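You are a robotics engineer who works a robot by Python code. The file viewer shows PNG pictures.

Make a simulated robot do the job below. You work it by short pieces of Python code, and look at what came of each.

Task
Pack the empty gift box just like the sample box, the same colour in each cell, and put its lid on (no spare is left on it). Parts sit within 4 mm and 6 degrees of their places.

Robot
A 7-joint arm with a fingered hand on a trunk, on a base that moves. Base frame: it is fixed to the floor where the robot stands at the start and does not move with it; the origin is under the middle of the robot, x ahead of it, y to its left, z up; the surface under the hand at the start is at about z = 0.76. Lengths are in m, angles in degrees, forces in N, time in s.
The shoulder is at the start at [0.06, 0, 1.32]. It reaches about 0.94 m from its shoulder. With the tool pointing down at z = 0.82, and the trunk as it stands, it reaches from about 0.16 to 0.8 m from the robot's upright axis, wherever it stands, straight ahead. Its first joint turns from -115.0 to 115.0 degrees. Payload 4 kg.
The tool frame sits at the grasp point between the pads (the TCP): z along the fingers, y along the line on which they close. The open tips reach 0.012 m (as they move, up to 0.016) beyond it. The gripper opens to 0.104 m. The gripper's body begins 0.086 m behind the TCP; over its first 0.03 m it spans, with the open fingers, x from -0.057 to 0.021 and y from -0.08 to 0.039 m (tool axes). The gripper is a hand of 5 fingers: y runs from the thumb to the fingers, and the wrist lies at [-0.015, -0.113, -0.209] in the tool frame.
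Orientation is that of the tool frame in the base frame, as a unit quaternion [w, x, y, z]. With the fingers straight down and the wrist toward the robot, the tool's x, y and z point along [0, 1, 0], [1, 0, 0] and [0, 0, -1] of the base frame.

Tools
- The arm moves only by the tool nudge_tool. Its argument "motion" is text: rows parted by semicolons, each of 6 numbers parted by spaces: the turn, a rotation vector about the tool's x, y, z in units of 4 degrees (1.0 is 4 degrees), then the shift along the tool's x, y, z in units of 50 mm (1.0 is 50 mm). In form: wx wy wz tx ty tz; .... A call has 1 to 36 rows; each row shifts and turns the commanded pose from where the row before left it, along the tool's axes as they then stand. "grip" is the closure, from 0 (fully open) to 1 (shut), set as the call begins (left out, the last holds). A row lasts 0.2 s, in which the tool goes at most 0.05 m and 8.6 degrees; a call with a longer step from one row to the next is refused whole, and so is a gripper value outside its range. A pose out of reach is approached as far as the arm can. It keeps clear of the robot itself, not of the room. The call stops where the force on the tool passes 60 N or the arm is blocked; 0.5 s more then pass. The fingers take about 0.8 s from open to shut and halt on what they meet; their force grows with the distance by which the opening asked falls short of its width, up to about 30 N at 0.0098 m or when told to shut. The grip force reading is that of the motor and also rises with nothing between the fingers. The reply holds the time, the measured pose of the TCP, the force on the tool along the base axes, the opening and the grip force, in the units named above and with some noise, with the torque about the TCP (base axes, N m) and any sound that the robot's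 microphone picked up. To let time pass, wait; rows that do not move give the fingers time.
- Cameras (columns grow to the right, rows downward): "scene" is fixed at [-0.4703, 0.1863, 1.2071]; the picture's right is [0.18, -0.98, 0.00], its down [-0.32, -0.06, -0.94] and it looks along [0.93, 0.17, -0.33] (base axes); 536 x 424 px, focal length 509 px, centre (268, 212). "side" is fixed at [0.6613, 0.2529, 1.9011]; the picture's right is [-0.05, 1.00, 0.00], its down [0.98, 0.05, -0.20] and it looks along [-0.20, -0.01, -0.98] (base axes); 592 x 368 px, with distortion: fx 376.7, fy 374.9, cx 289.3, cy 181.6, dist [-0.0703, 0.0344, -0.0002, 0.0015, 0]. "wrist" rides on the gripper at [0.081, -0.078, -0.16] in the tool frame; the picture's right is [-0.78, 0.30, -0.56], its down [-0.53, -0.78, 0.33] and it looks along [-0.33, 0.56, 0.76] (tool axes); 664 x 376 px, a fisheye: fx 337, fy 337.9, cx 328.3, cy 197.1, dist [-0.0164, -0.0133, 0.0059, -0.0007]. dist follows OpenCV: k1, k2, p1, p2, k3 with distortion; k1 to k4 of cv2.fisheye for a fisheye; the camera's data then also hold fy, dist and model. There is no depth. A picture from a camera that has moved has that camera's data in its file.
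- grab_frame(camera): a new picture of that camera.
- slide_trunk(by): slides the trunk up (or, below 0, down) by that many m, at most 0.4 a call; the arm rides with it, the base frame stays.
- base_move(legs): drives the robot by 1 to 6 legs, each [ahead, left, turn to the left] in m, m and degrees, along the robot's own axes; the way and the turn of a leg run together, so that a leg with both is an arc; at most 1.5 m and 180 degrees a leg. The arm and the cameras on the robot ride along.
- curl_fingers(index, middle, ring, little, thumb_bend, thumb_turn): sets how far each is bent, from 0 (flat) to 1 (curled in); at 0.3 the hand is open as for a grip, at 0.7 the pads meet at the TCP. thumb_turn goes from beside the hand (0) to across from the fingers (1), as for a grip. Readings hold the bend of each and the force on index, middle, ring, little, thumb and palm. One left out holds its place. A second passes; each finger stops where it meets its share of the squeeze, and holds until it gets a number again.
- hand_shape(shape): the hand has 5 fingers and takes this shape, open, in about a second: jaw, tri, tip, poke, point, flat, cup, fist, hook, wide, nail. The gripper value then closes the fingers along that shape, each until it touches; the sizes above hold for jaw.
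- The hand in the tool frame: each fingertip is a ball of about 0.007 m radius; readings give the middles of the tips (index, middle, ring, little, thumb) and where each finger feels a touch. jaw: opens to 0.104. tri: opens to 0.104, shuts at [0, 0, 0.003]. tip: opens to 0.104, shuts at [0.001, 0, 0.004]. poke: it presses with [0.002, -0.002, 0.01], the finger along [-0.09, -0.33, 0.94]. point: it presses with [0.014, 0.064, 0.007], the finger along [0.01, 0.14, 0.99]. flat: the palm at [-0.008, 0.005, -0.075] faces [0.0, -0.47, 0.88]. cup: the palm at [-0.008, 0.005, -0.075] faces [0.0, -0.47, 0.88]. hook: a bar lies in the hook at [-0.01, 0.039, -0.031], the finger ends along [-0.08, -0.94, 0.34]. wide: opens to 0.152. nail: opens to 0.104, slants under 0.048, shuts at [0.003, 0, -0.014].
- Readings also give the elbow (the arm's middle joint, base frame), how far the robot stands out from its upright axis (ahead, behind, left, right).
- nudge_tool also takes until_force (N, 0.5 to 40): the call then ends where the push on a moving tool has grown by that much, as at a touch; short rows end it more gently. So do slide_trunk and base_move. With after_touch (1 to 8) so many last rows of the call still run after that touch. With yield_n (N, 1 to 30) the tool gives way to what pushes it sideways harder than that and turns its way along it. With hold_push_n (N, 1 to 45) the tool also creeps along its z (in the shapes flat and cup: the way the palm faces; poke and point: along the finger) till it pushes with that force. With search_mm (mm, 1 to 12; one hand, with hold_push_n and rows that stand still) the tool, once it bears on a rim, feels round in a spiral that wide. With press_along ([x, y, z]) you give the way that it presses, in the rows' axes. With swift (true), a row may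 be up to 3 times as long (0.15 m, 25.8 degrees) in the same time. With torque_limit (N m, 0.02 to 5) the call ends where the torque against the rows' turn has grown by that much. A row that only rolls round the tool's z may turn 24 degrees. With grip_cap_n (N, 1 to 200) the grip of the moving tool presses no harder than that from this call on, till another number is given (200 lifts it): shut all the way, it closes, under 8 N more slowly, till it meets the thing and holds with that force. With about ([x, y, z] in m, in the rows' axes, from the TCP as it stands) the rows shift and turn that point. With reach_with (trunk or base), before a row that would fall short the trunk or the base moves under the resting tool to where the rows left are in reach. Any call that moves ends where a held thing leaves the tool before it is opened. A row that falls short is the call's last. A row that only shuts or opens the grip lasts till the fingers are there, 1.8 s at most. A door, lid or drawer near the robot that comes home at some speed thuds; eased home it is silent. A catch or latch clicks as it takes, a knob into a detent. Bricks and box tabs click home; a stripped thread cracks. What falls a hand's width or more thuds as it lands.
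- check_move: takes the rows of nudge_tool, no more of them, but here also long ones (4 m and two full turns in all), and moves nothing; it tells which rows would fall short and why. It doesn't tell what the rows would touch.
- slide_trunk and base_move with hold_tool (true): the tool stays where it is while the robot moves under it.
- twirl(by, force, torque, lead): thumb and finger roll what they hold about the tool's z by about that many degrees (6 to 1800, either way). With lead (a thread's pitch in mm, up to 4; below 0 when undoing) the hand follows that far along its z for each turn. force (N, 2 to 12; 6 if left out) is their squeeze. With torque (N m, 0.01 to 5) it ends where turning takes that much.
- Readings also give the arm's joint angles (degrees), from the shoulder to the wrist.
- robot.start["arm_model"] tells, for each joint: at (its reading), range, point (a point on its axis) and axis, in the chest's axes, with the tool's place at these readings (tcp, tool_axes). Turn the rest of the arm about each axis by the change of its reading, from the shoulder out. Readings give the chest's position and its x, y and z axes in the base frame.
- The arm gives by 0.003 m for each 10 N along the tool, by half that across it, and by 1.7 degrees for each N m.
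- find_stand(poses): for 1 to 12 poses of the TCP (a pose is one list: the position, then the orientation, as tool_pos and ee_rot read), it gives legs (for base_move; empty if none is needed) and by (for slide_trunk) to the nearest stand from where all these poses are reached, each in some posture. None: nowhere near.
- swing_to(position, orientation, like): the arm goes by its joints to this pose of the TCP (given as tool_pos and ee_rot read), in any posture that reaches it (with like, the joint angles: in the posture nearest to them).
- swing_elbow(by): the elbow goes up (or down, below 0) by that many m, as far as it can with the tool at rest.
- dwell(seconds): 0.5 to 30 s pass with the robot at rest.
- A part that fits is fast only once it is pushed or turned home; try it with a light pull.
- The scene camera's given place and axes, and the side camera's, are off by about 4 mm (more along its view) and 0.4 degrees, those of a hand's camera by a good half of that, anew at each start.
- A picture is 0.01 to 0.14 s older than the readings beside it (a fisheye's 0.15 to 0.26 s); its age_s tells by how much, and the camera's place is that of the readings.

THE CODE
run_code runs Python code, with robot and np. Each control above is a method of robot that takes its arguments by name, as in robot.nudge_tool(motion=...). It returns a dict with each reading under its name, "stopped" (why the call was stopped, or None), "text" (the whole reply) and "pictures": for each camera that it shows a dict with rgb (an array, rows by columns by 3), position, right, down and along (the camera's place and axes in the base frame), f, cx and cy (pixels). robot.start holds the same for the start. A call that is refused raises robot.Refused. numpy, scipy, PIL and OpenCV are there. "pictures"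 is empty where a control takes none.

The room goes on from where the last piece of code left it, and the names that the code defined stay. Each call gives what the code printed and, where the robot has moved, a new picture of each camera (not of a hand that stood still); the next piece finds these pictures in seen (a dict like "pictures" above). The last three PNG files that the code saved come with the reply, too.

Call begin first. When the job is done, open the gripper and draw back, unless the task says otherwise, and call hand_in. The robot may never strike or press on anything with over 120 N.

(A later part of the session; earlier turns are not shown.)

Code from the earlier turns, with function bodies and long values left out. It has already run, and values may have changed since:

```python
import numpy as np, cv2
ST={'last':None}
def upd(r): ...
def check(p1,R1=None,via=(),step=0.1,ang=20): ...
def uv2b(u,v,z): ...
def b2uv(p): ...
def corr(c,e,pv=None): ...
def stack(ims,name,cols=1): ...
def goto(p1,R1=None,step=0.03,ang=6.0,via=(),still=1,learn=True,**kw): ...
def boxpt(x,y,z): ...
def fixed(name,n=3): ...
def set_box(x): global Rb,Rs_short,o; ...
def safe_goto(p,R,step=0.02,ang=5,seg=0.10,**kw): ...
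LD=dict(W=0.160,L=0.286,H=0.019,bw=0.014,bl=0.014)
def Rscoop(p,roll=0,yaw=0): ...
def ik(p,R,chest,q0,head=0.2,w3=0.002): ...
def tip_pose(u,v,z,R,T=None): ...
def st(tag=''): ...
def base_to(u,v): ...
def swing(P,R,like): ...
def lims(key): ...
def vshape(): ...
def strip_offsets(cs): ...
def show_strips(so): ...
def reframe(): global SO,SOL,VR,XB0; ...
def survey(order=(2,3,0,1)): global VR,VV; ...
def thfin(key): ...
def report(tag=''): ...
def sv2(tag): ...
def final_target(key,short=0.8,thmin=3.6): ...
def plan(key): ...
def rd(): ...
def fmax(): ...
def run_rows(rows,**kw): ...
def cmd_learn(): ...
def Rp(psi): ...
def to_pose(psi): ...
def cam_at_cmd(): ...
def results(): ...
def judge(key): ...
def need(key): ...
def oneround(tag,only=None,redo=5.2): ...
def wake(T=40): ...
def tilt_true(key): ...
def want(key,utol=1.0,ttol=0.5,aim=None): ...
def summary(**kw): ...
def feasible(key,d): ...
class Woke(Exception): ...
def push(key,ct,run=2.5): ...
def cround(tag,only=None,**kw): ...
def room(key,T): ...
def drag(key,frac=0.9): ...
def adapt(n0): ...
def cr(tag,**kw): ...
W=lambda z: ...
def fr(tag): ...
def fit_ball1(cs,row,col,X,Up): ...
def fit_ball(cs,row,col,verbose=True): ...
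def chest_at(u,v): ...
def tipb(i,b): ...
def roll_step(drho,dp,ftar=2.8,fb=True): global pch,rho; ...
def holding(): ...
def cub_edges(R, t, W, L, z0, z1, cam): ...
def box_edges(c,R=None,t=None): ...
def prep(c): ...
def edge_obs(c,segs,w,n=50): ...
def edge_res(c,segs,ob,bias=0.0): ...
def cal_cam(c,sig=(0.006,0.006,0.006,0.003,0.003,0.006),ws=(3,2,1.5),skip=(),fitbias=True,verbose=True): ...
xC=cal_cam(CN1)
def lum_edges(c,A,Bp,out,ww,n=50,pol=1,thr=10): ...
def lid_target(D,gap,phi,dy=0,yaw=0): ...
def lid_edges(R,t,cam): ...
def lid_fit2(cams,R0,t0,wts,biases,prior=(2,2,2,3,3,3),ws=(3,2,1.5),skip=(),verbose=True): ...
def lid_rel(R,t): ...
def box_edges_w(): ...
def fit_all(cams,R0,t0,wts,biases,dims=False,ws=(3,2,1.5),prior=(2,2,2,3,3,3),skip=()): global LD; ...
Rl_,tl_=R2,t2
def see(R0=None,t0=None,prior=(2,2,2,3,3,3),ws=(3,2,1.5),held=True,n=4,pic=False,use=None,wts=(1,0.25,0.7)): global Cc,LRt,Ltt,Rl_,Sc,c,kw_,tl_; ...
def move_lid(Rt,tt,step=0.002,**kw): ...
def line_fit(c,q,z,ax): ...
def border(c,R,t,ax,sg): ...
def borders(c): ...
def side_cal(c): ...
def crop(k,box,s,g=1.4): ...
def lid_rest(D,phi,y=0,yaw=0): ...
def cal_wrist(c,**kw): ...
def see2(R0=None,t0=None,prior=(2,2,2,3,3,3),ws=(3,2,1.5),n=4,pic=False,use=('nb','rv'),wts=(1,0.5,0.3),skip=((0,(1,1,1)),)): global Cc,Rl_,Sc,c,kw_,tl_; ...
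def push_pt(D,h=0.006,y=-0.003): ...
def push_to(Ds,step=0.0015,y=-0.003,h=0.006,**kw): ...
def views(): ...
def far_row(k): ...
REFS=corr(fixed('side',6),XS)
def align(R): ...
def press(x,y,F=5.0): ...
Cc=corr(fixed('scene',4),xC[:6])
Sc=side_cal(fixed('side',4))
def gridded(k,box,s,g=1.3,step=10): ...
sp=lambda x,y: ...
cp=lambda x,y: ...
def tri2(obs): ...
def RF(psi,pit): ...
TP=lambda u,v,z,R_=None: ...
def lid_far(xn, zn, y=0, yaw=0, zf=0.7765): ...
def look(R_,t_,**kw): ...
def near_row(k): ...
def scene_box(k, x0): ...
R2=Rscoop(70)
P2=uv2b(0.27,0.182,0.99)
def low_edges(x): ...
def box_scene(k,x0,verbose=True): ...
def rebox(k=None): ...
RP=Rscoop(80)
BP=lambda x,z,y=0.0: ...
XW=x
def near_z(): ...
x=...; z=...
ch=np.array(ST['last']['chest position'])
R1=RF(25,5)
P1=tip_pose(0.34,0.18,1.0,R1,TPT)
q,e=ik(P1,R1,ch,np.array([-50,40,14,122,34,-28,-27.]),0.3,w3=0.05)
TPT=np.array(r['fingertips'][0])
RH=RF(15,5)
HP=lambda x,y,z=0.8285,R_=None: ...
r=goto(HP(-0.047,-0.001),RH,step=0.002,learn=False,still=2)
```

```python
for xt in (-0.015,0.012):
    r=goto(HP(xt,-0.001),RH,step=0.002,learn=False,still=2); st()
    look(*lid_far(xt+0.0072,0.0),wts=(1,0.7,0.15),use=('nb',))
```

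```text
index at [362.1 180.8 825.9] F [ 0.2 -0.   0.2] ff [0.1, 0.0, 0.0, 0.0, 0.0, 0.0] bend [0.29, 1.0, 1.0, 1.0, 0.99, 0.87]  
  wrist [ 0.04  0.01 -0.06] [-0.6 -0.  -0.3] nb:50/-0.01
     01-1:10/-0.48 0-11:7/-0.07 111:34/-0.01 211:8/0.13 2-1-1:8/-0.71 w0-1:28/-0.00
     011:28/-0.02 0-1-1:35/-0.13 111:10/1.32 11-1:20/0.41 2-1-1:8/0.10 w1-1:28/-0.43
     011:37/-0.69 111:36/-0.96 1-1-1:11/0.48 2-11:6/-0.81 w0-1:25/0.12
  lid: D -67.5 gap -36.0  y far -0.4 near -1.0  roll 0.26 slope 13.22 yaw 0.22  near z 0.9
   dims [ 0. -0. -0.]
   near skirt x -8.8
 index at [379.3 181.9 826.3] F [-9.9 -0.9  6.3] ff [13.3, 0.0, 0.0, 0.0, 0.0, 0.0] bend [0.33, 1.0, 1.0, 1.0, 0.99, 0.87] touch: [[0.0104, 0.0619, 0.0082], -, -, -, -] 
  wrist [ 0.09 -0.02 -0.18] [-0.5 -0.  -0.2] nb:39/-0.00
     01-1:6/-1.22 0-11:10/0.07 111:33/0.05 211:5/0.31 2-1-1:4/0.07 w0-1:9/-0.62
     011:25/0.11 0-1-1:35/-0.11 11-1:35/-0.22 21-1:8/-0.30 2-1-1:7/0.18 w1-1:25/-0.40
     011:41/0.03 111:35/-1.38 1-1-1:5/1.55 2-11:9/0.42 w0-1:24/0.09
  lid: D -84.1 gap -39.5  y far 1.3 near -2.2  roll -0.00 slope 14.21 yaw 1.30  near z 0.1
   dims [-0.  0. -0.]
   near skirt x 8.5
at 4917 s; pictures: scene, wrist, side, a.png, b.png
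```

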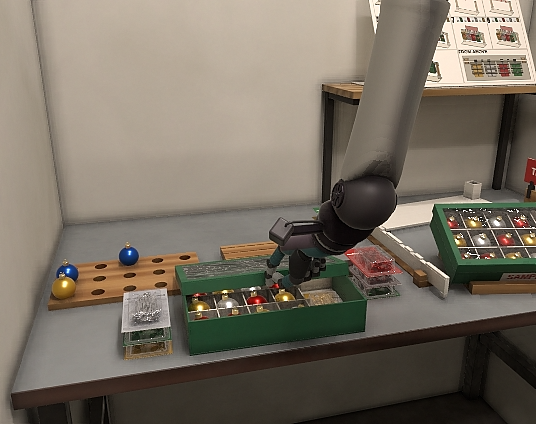

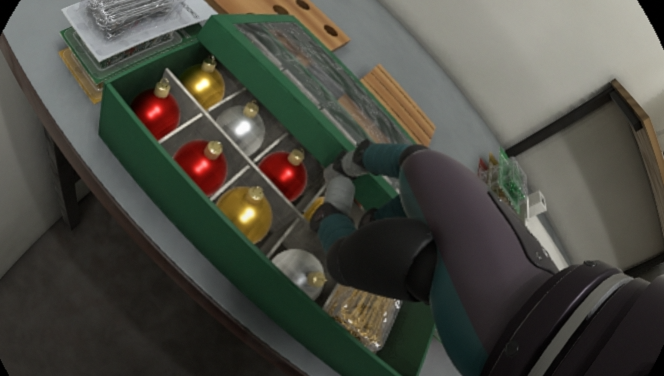

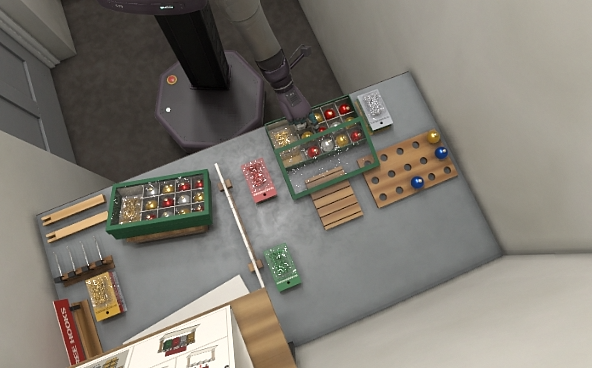

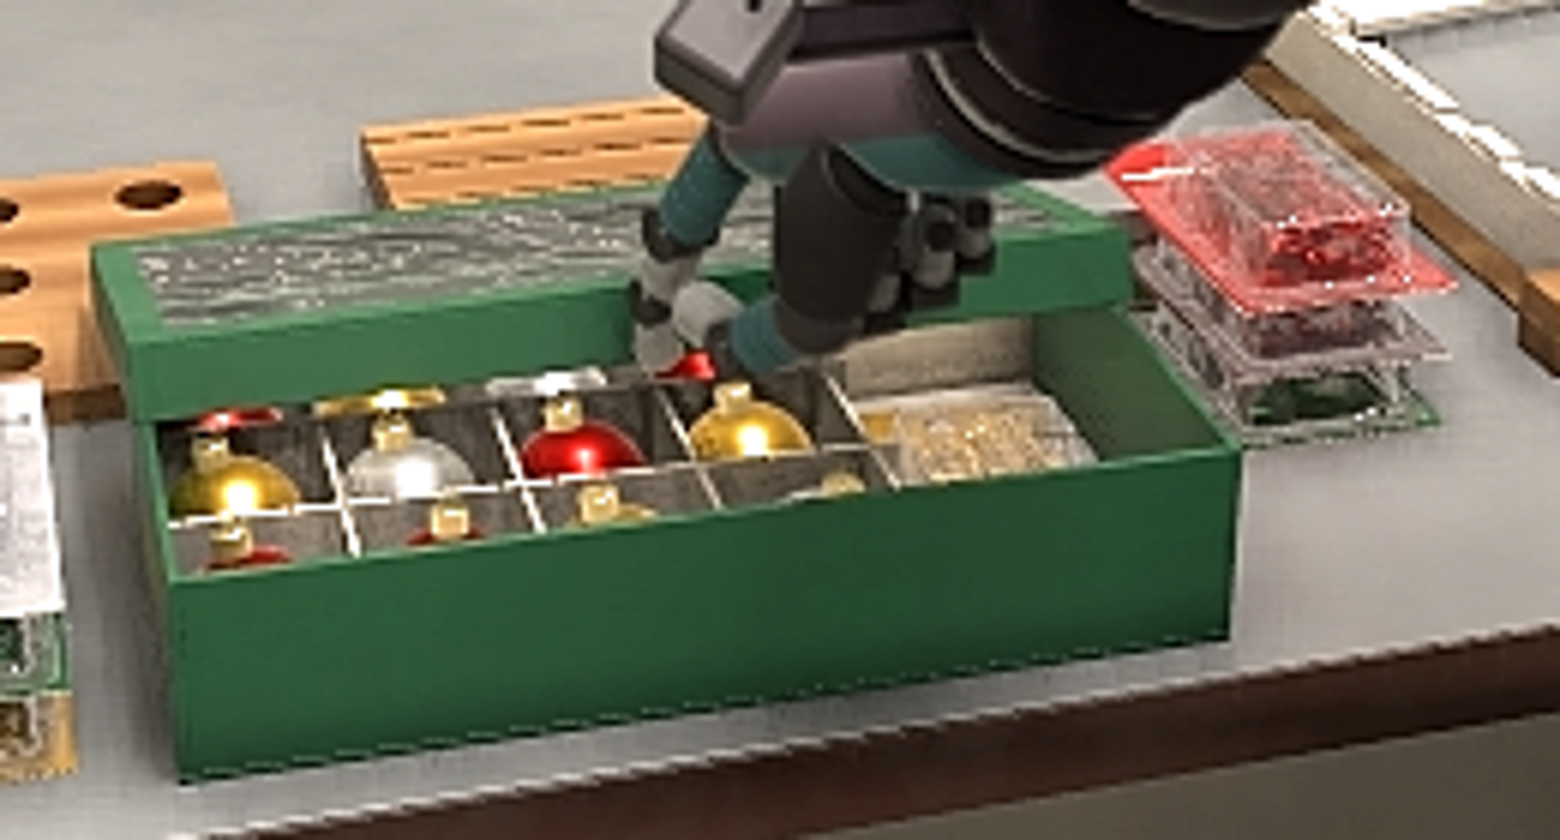

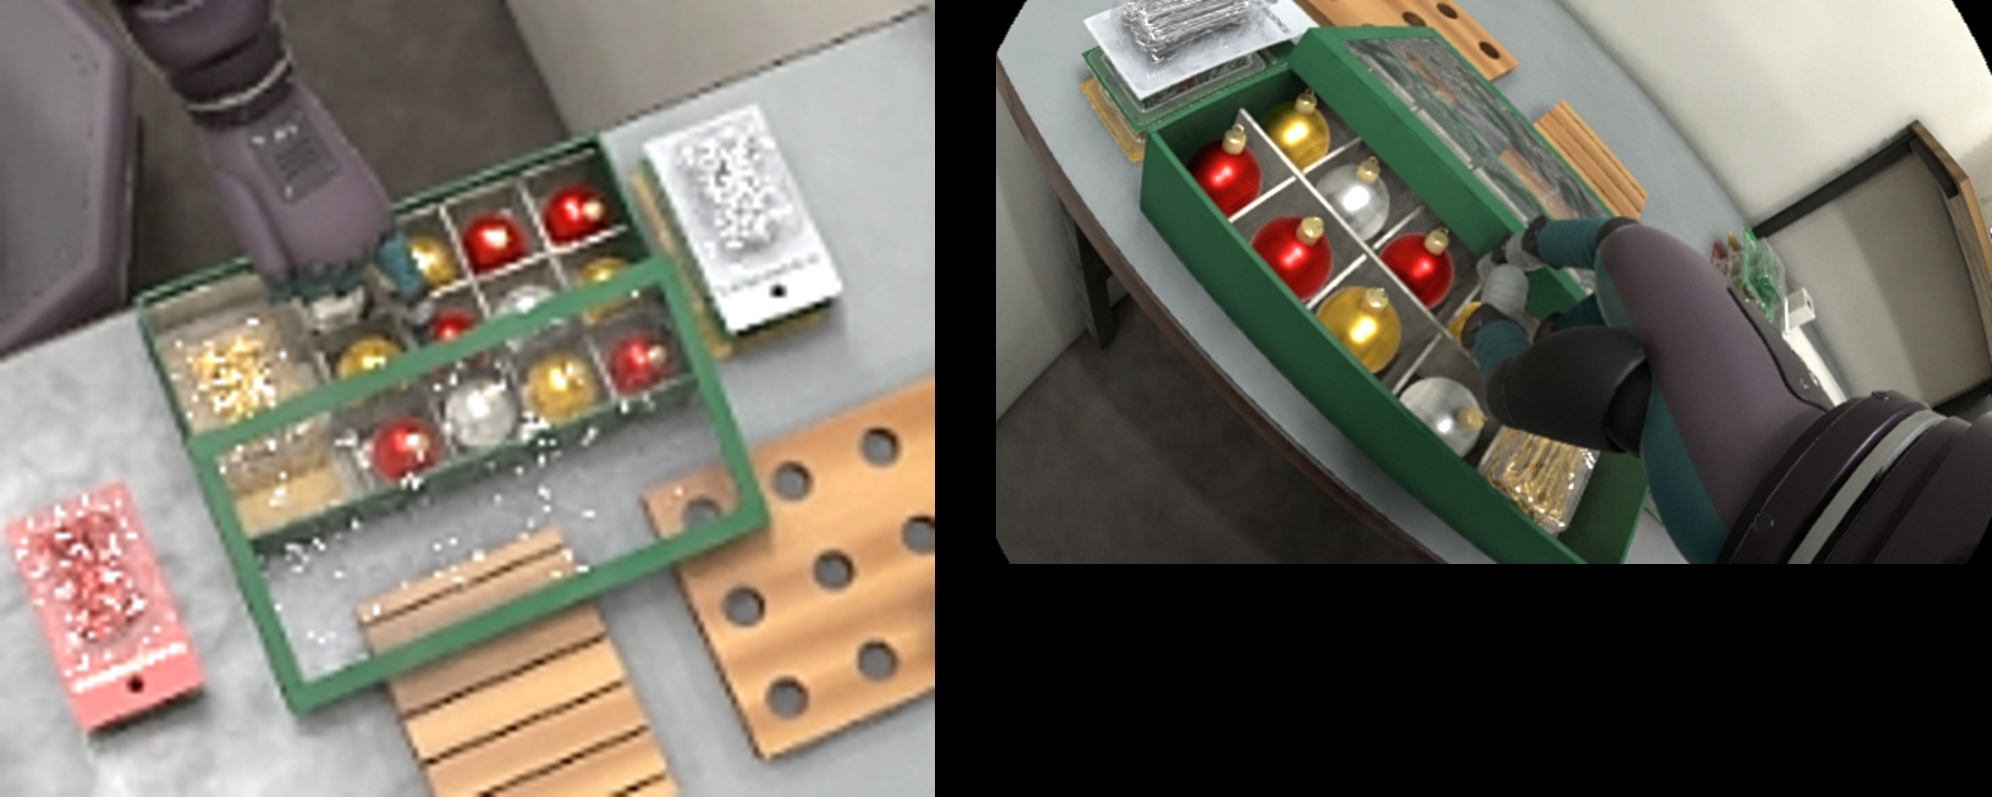

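```python
r=goto(HP(-0.008,-0.001),RH,step=0.004,learn=False,still=2); st()
safe_goto(HP(-0.02,0.0,0.88),RH,step=0.015)
look(Rl_,tl_,wts=(1,0.7,0.15),use=('nb',)); x_=rebox(Cc)
Fb=tl_+Rl_@np.array([LD['W']/2,0,-LD['H']]); print('far skirt',b2uv(Fb)*1000)
stack([crop(REFS,(290,150,390,240),9,1.2),crop(Sc,(290,150,390,240),9,1.2)],'c.png',2)
```

```text
index at [370.1 181.9 824.9] F [-2.  -0.8  0.5] ff [0.1, 0.0, 0.0, 0.0, 0.0, 0.0] bend [0.29, 1.0, 1.0, 1.0, 0.99, 0.87]  
  wrist [ 0.15 -0.03 -0.32] [-0.5 -0.  -0.2] nb:50/-0.00
     0-11:16/0.19 111:30/-0.02 211:4/0.18 2-1-1:4/0.08 w0-1:18/-0.10
     011:24/0.16 0-1-1:35/-0.07 11-1:34/-0.47 21-1:8/-0.12 2-1-1:8/0.26 w0-1:32/-0.13 w1-1:27/-0.54
     011:45/0.92 111:29/0.60
  lid: D -81.9 gap -43.1  y far 1.8 near -2.0  roll 0.12 slope 15.60 yaw 1.42  near z 0.2
   dims [-0.  0. -0.]
   near skirt x 7.3
   [('nb', 80, 0.21), ('vl', 10, 0.43), ('vr', 10, 0.19)] [376.99 182.41  -0.01]
   box moved by [2.39 0.06 0.25]
far skirt [539.5608 184.2003 773.7506]
at 4921 s; pictures: scene, wrist, side, a.png, b.png, c.png
```

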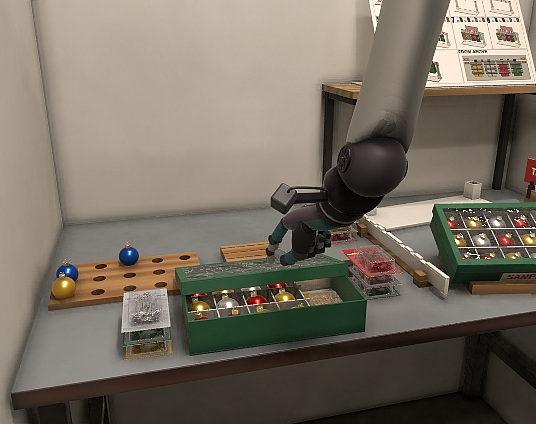

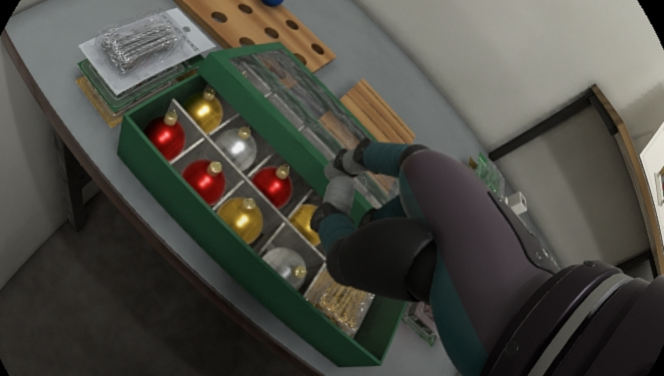

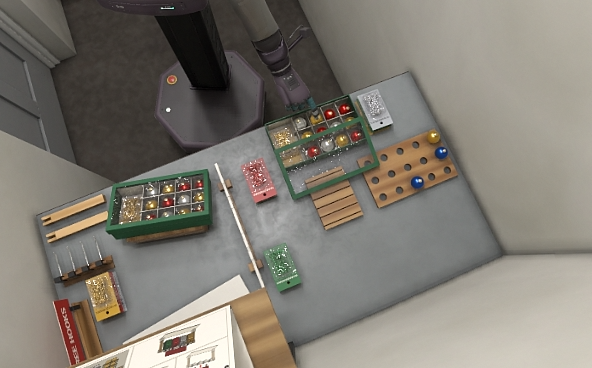

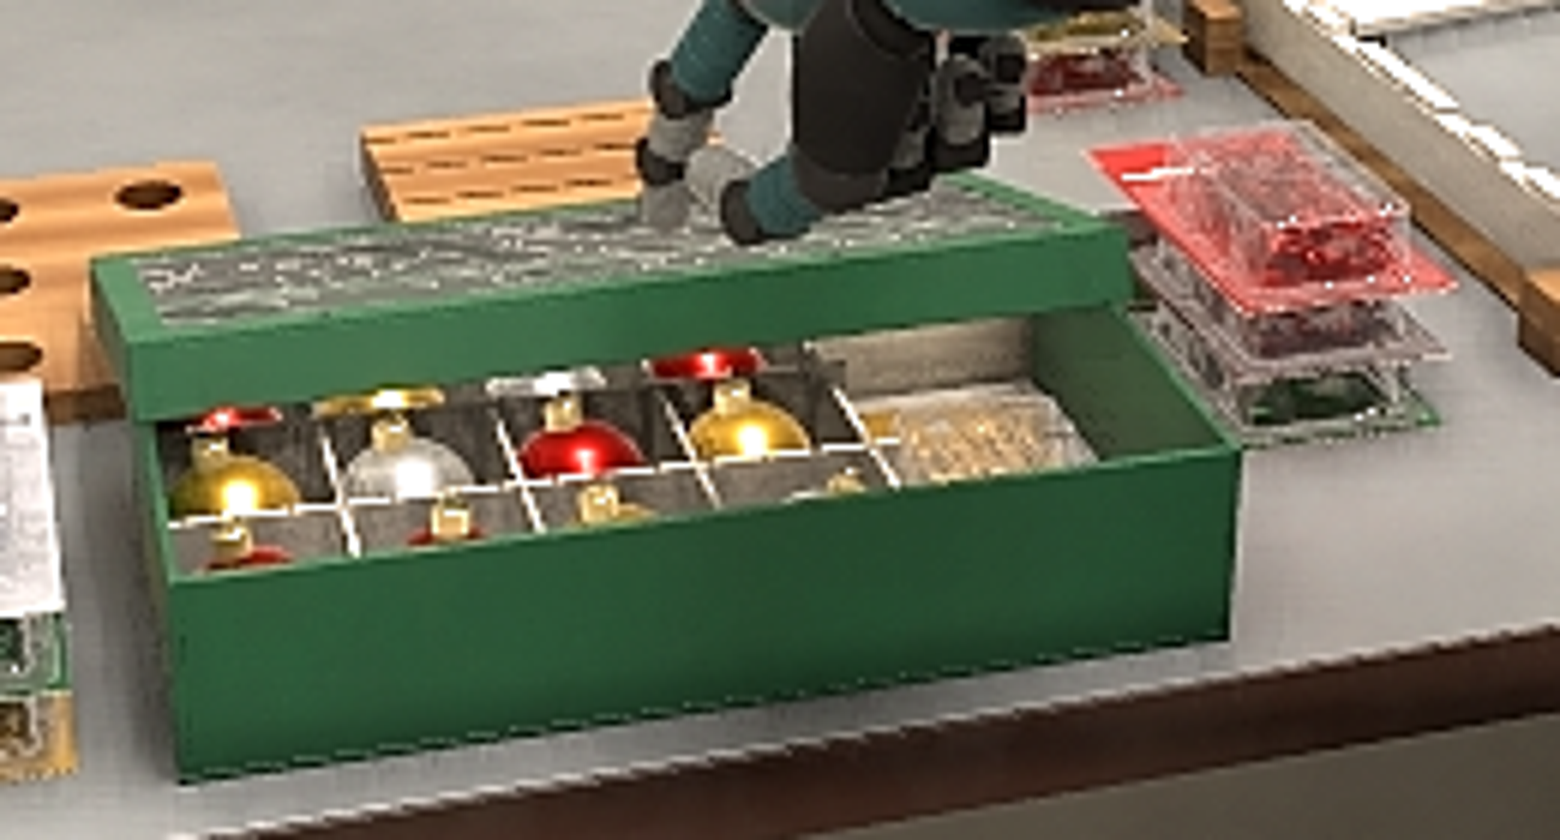

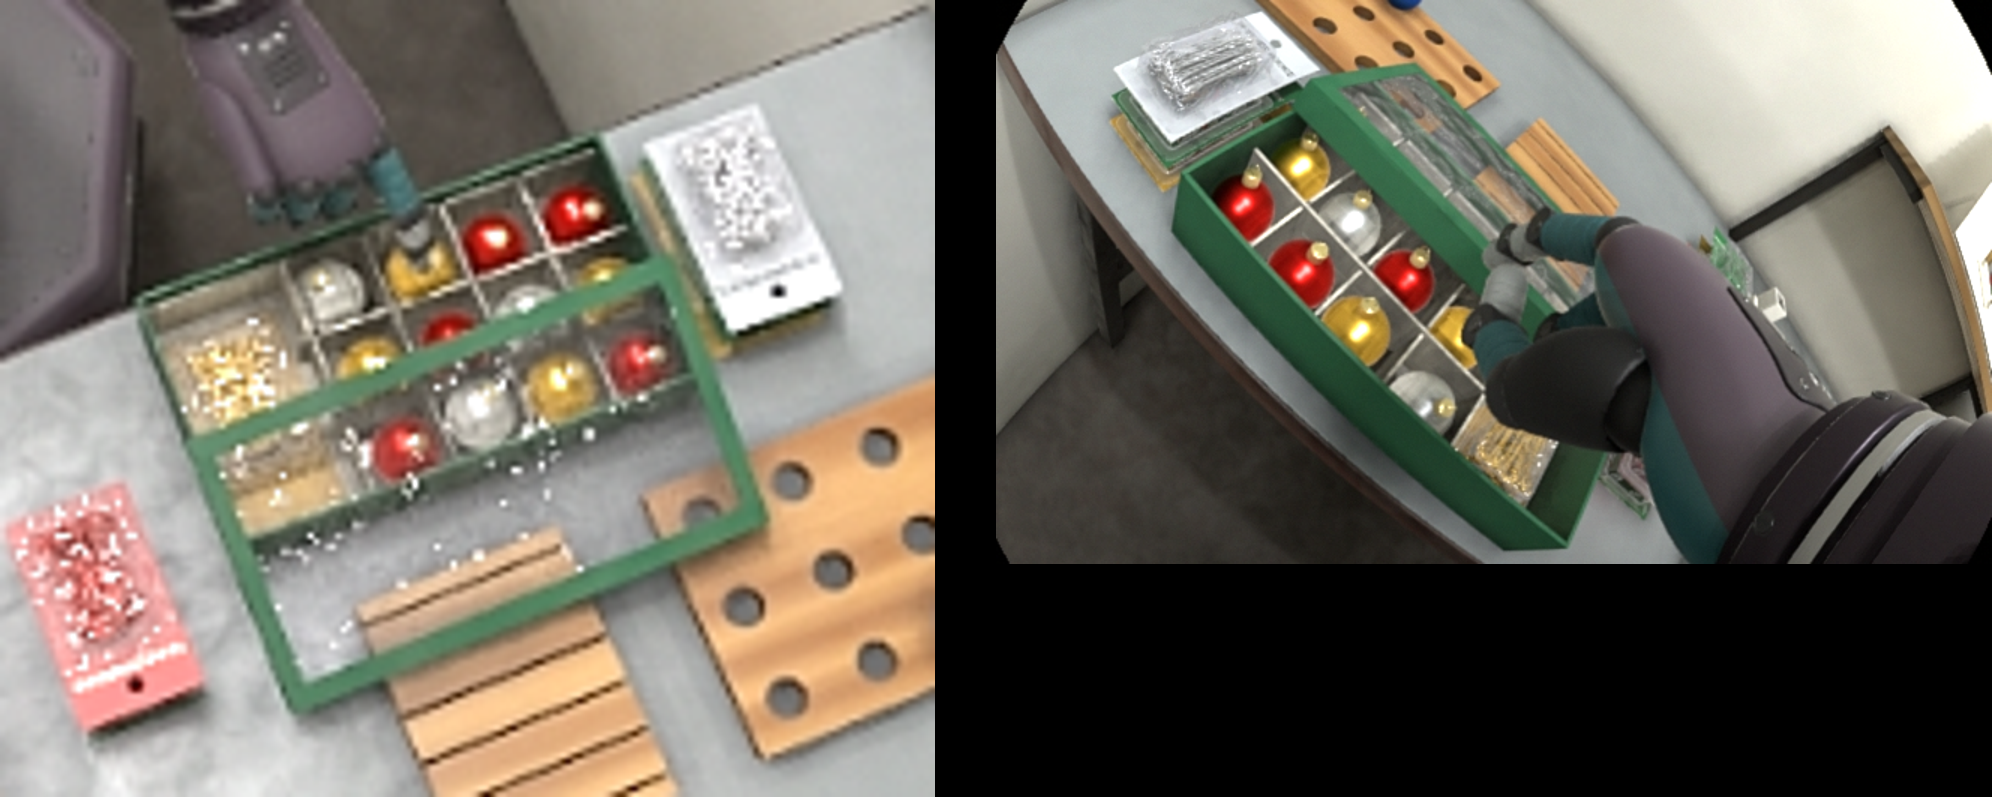

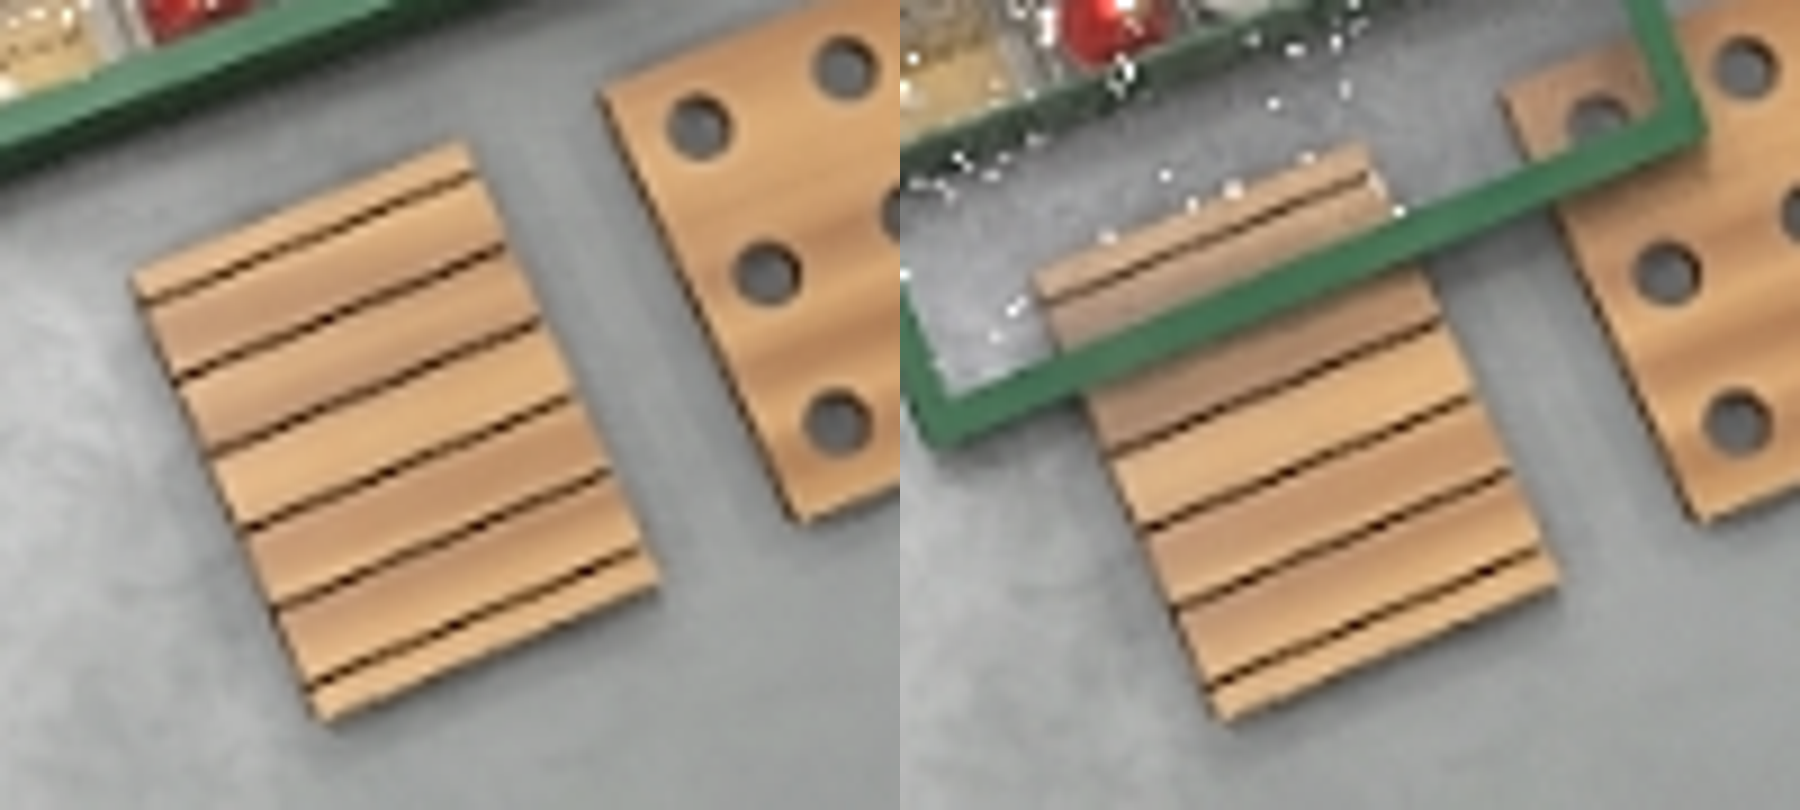

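```python
set_box(x_)
safe_goto(tip_pose(0.37,0.17,1.0,R1,TPT),R1,step=0.025)
upd(robot.hand_shape(shape='poke')); base_to(-0.08,-0.08)
r=upd(robot.dwell(seconds=0.8)); TQ=np.array(r['fingertips'][0]); print(TQ,r['bend'],r['joint angles'])
ch=np.array(r['chest position']); RU=RF(25,-16)
for X in ((0.50,0.13,0.95),(0.552,0.13,0.785),(0.62,0.18,0.785),(0.465,0.18,0.81)):
    for q0 in ([-45,70,14,70,0,30,0.],):
        q,e=ik(tip_pose(*X,RU,TQ),RU,ch,np.array(q0),0.3,w3=0.05); print(X,q.round(0),round(e,1))
R3=RF(25,-2); P3=tip_pose(0.47,0.13,0.95,R3,TQ); print(check(tip_pose(0.56,0.13,0.80,RU,TQ),RU,via=[(P3,R3),(tip_pose(0.56,0.13,0.90,RU,TQ),RU)],step=0.02,ang=4)[:500])
```

```text
base at [-0.08  -0.079  0.   ] -0.1 chest z 1.2561 None
[0.0022 0.0013 0.0028] [0.71, 0.93, 0.95, 0.96, 1.0, 1.0] [-47.9, 41.8, 12.2, 119.1, 28.2, -25.7, -24.6]
(0.5, 0.13, 0.95) [-36.  58.  14.  82. -26.  22.  16.] 0.0
(0.552, 0.13, 0.785) [-36.  85.  14.  56. -28.  20.  11.] 0.0
(0.62, 0.18, 0.785) [-44. 102.  14.  15. -15.  42.  -1.] 0.0
(0.465, 0.18, 0.81) [-43.  76.  14.  75. -57.  14.  50.] 0.0
every row is in reach
fingertips at the last pose, as now bent (base frame): [[0.462, 0.342, 0.8], [0.476, 0.342, 0.85], [0.488, 0.331, 0.858], [0.497, 0.323, 0.866], [0.465, 0.351, 0.844]]
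at 4927 s; pictures: scene, wrist, side
```

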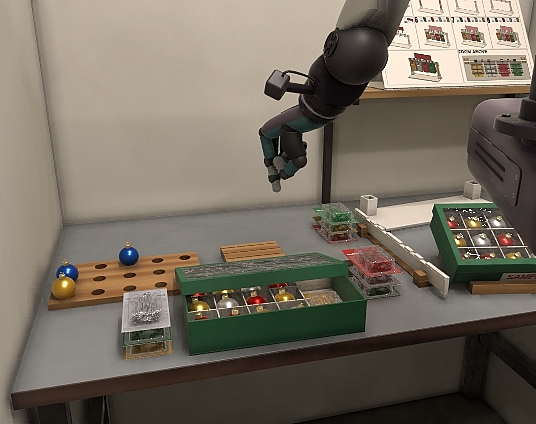

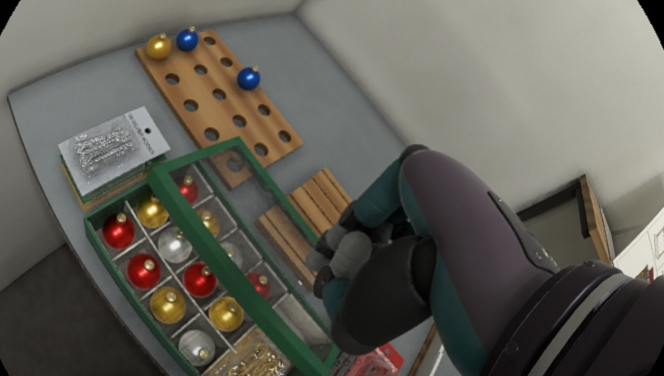

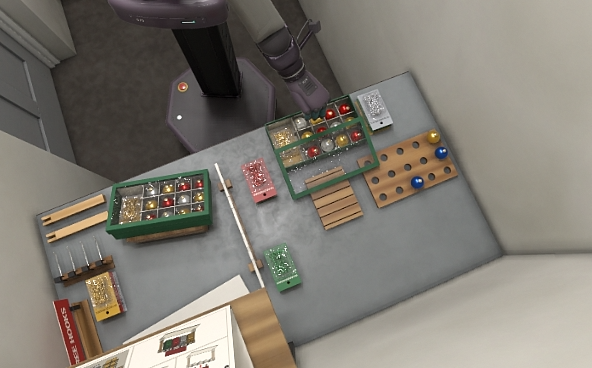

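```python
UP=lambda u,v,z:tip_pose(u,v,z,RU,TQ)
q,e=ik(UP(0.50,0.13,0.96),RU,ch,np.array([-36,58,14,82,-26,22,16.]),0.1,w3=0.05); swing(UP(0.50,0.13,0.96),RU,q); print(ST['last']['joint angles'])
safe_goto(UP(0.562,0.125,0.84),RU,step=0.02); safe_goto(UP(0.562,0.125,0.7865),RU,step=0.006,until_force=3); st(); print(ST['last']['joint angles'])
u=0.555
for i in range(12):
    r=goto(UP(u,0.125,0.786),RU,step=0.0015,learn=False,still=2); f=r['finger forces'][0]; st('%.1f'%(u*1000))
    if f>=0.9: break
    u-=0.0008
look(Rl_,tl_,wts=(1,0.7,0.0),use=('nb',))
```

```text
[-36.4, 56.1, 13.7, 82.8, -24.4, 22.4, 14.4]
 index at [562.8 125.2 786.9] F [ 0.7 -0.1  1.3] ff [0.8, 0.0, 0.0, 0.0, 0.1, 0.1] bend [0.71, 0.93, 0.95, 0.96, 1.0, 1.0] touch: [[0.005, 0.0044, 0.0109], -, -, -, -] 
[-36.2, 85.6, 13.5, 54.2, -24.9, 21.2, 8.3]
555.0 index at [552.9 125.1 787.1] F [1.  0.3 2. ] ff [0.6, 0.1, 0.0, 0.0, 0.0, 0.0] bend [0.71, 0.93, 0.95, 0.96, 1.0, 1.0] touch: [[0.0051, 0.0032, 0.01], -, -, -, -] 
554.2 index at [552.1 123.9 785.2] F [0.7 0.1 1.9] ff [1.9, 0.1, 0.0, 0.1, 0.0, 0.0] bend [0.71, 0.93, 0.95, 0.96, 1.0, 1.0] touch: [[0.0049, 0.0029, 0.0102], -, -, -, -] 
     01-1:4/-1.13 0-11:19/-0.06 111:40/0.00 211:4/-0.06 w0-1:38/-0.03
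     011:27/-0.01 0-1-1:35/-0.29 111:7/0.18 11-1:21/-0.41 21-1:8/-0.29 w0-1:21/-0.71 w1-1:26/-0.60
     011:18/-0.86 111:33/-1.91
  lid: D -82.8 gap -43.6  y far 2.1 near -2.3  roll 0.24 slope 16.18 yaw 1.61  near z 1.3
   dims [ 0. -0. -0.]
   near skirt x 8.6
at 4936 s; pictures: scene, wrist, side, a.png, b.png
```

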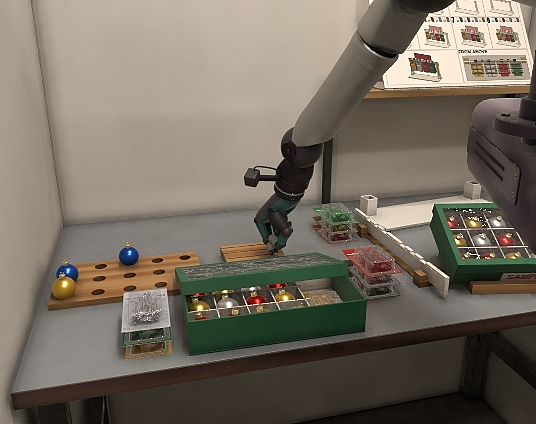

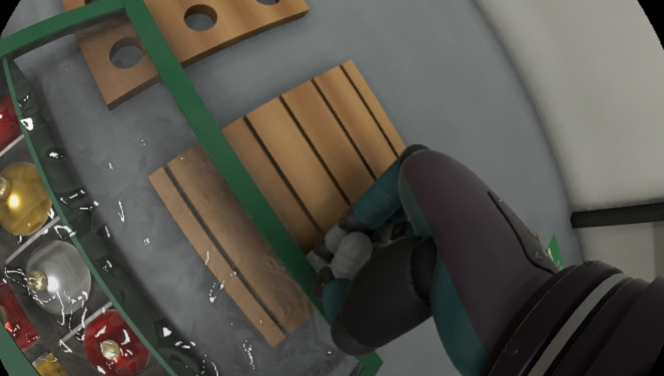

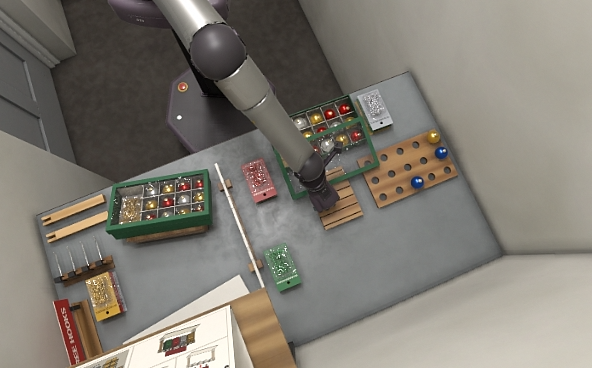

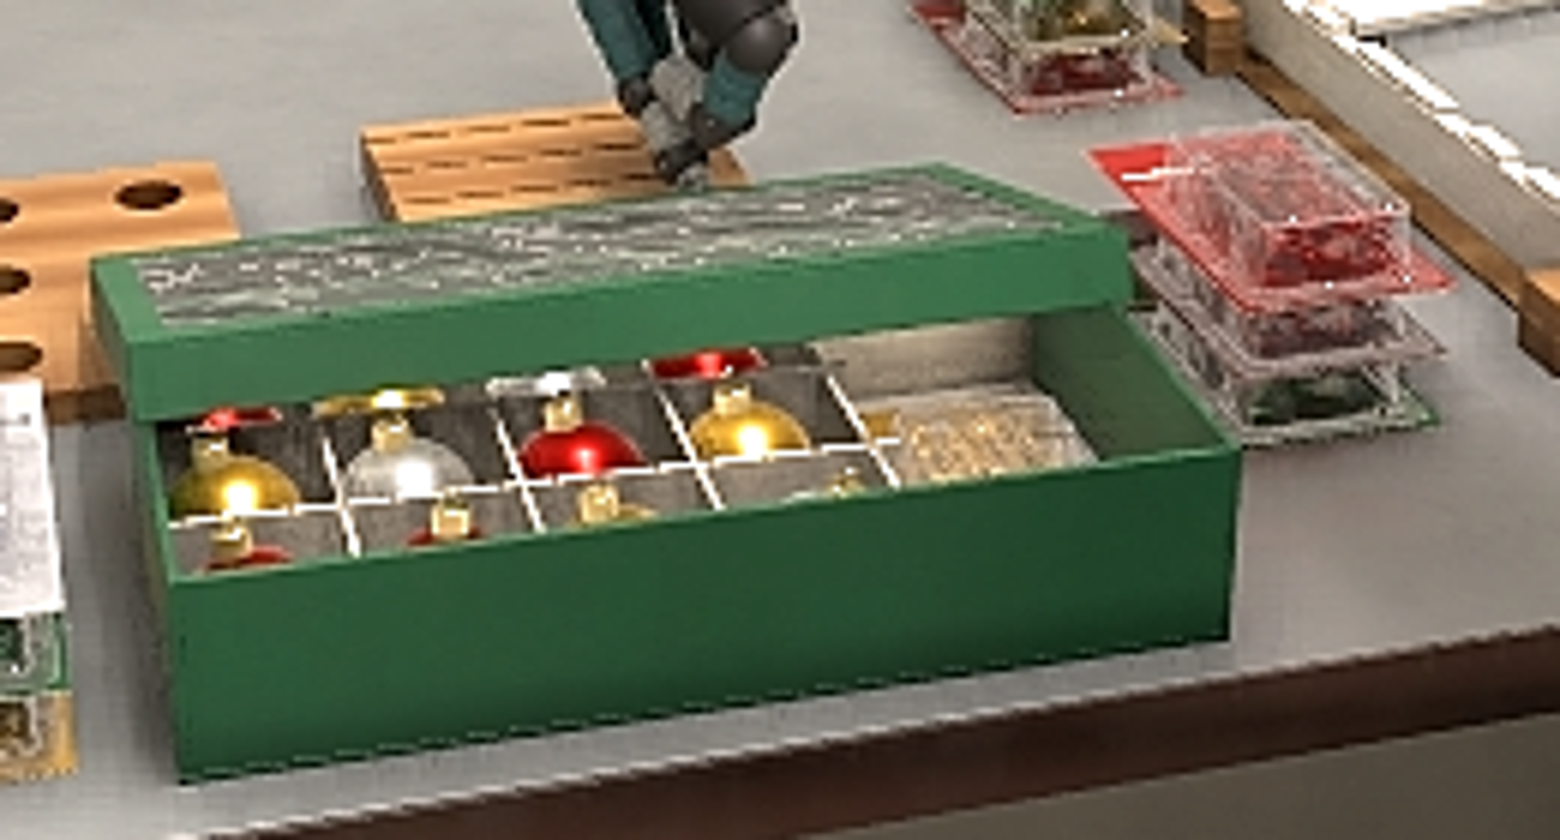

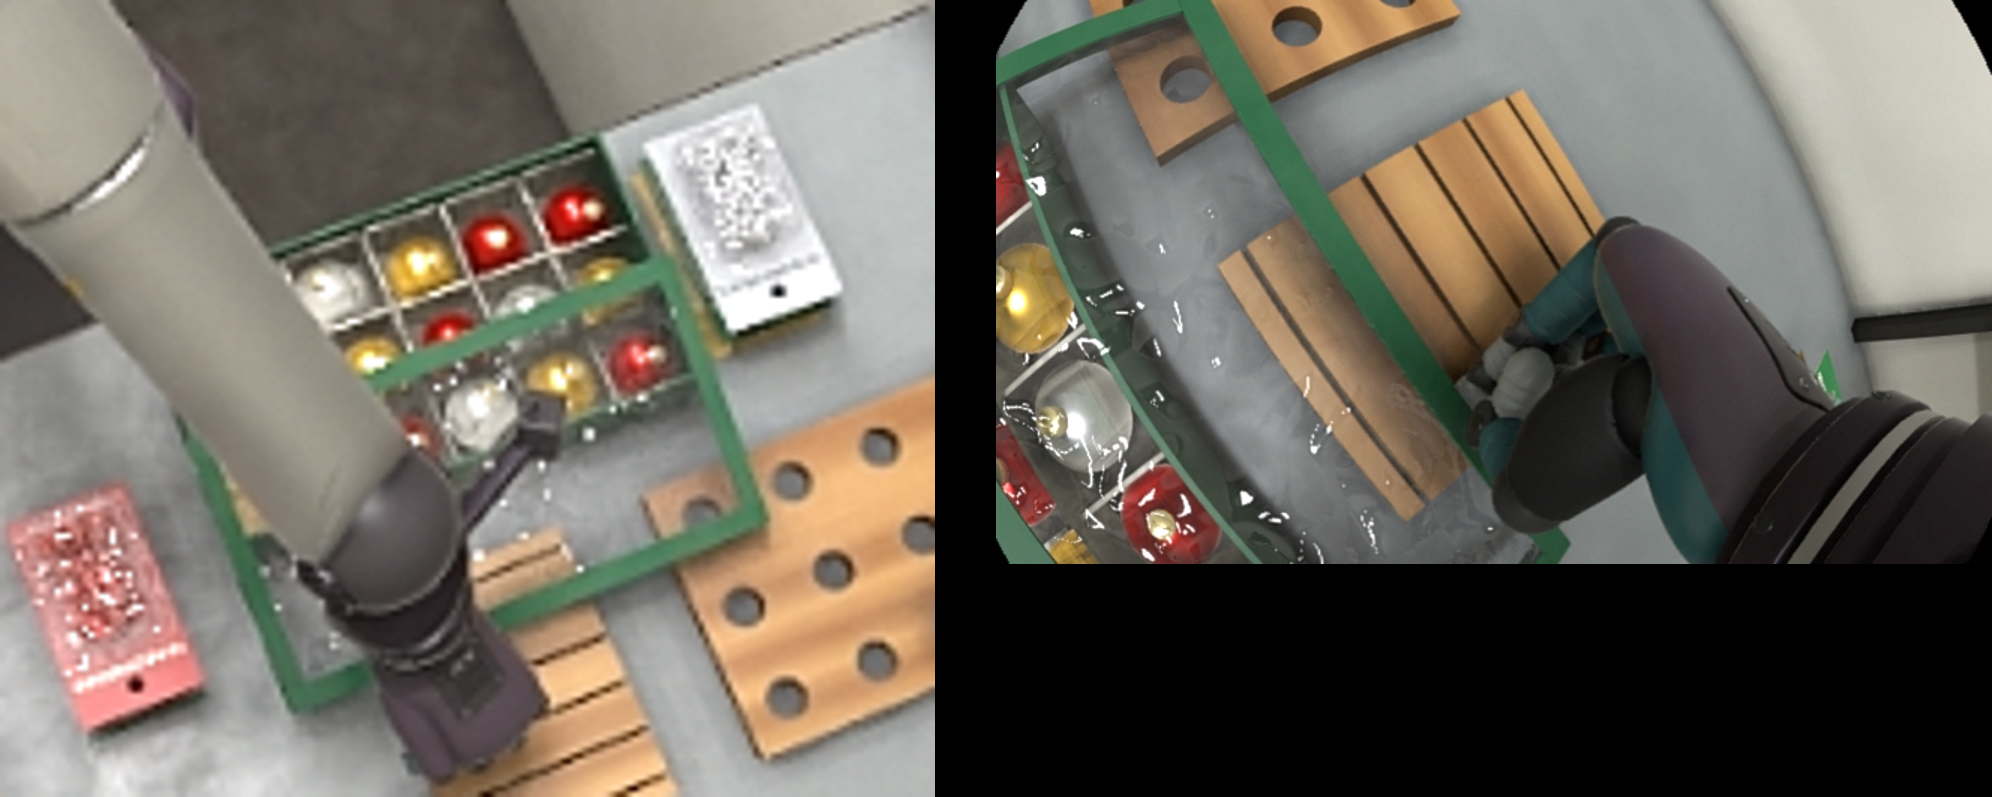

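```python
r=goto(UP(0.556,0.125,0.7882),RU,step=0.002,learn=False,still=2); st()
u=0.5538
for i in range(12):
    r=goto(UP(u,0.125,0.7882),RU,step=0.0015,learn=False,still=2); f=r['finger forces'][0]; st('%.1f'%(u*1000))
    if f>=0.9: break
    u-=0.0006
z=0.7882
def far_row2():
    g=fixed('scene',2)['rgb'].astype(float)[248:268,292:304].mean(1); gr=g[:,1]-0.5*(g[:,0]+g[:,2]); i=np.argmax(gr>12); return round(248+i-(gr[i]-12)/(gr[i]-gr[i-1]),2)
print(far_row2())
for i in range(5):
    f=ST['last']['finger forces'][0]; z+=0.0017; u+=0.0005 if f>1.5 else 0.0002 if f>0.7 else -0.0004
    r=goto(UP(u,0.125,z),RU,step=0.0008,learn=False,still=2); st('u %.1f z %.1f'%(u*1000,z*1000)); print('    ',far_row2())
    if r['finger forces'][0]>4: break
look(*lid_far(0.007,0,0,1.3,zf=0.779),wts=(1,0.7,0.0),use=('nb',))
```

```text
index at [556.5 125.8 788. ] F [-0.6 -0.4  1.9] ff [1.7, 0.0, 0.0, 0.0, 0.0, 0.0] bend [0.7, 0.93, 0.95, 0.96, 1.0, 1.0] touch: [[0.0046, 0.0064, 0.012], -, -, -, -] 
553.8 index at [553.6 124.2 787.9] F [0.4 0.1 0.1] ff [0.1, 0.0, 0.1, 0.1, 0.0, 0.0] bend [0.71, 0.93, 0.95, 0.96, 1.0, 1.0]  
553.2 index at [552.3 124.6 787.1] F [-0.1  0.  -0.1] ff [0.0, 0.0, 0.1, 0.0, 0.1, 0.0] bend [0.71, 0.93, 0.95, 0.96, 1.0, 1.0]  
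552.6 index at [551.6 125.  787. ] F [-0.2 -0.2 -0.3] ff [0.0, 0.0, 0.0, 0.1, 0.0, 0.0] bend [0.71, 0.93, 0.95, 0.96, 1.0, 1.0]  
552.0 index at [552.5 125.5 788.4] F [ 0.5  0.3 -0. ] ff [0.5, 0.0, 0.0, 0.1, 0.0, 0.0] bend [0.71, 0.93, 0.95, 0.96, 1.0, 1.0] touch: [[0.0055, -0.0045, 0.0036], -, -, -, -] 
551.4 index at [550.6 126.5 788.1] F [1.  0.2 0.1] ff [0.6, 0.0, 0.0, 0.0, 0.0, 0.0] bend [0.71, 0.93, 0.95, 0.96, 1.0, 1.0] touch: [[0.0039, -0.0048, 0.0021], -, -, -, -] 
550.8 index at [551.5 123.7 787.9] F [0.9 0.1 0.1] ff [0.8, 0.0, 0.0, 0.0, 0.0, 0.0] bend [0.7, 0.93, 0.95, 0.96, 1.0, 1.0] touch: [[0.005, -0.0046, 0.0034], -, -, -, -] 
550.2 index at [549.6 125.5 787.5] F [ 2.1  0.  -0.2] ff [1.5, 0.0, 0.0, 0.1, 0.0, 0.1] bend [0.71, 0.93, 0.95, 0.96, 1.0, 1.0] touch: [[0.0036, -0.0057, 0.0032], -, -, -, -] 
253.86
u 550.4 z 789.9 index at [549.4 125.4 789. ] F [-0.1 -0.1 -0.2] ff [0.1, 0.0, 0.1, 0.0, 0.0, 0.1] bend [0.71, 0.93, 0.95, 0.96, 1.0, 1.0]  
     252.51
u 550.0 z 791.6 index at [549.1 126.  790.4] F [-0.1  0.3  0.1] ff [0.0, 0.1, 0.0, 0.0, 0.0, 0.0] bend [0.71, 0.93, 0.95, 0.96, 1.0, 1.0]  
     252.58
u 549.6 z 793.3 index at [549.2 126.4 792.6] F [ 0.   0.  -0.2] ff [0.1, 0.0, 0.0, 0.1, 0.0, 0.1] bend [0.71, 0.93, 0.95, 0.96, 1.0, 1.0]  
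     252.5
u 549.2 z 795.0 index at [547.6 126.1 794.2] F [ 0.5 -0.5 -0. ] ff [0.1, 0.0, 0.0, 0.0, 0.0, 0.0] bend [0.71, 0.93, 0.95, 0.96, 1.0, 1.0]  
     252.64
u 548.8 z 796.7 index at [547.4 127.6 796.5] F [-0.1 -0.5  0.4] ff [0.1, 0.0, 0.1, 0.0, 0.1, 0.0] bend [0.71, 0.93, 0.95, 0.96, 1.0, 1.0]  
     252.86
     01-1:6/-0.50 0-11:21/-0.00 111:42/-0.01 211:5/0.04 2-1-1:5/0.29 w0-1:30/-0.02
     011:28/0.15 0-1-1:35/-0.30 111:7/0.10 11-1:18/0.21 2-1-1:8/-0.31 w1-1:28/-0.40
     011:19/-1.05
  lid: D -79.9 gap -39.7  y far 1.9 near -1.7  roll 0.32 slope 14.40 yaw 1.33  near z 0.4
   dims [-0.  0. -0.]
   near skirt x 4.4
at 4949 s; pictures: scene, wrist, side, a.png, b.png
```

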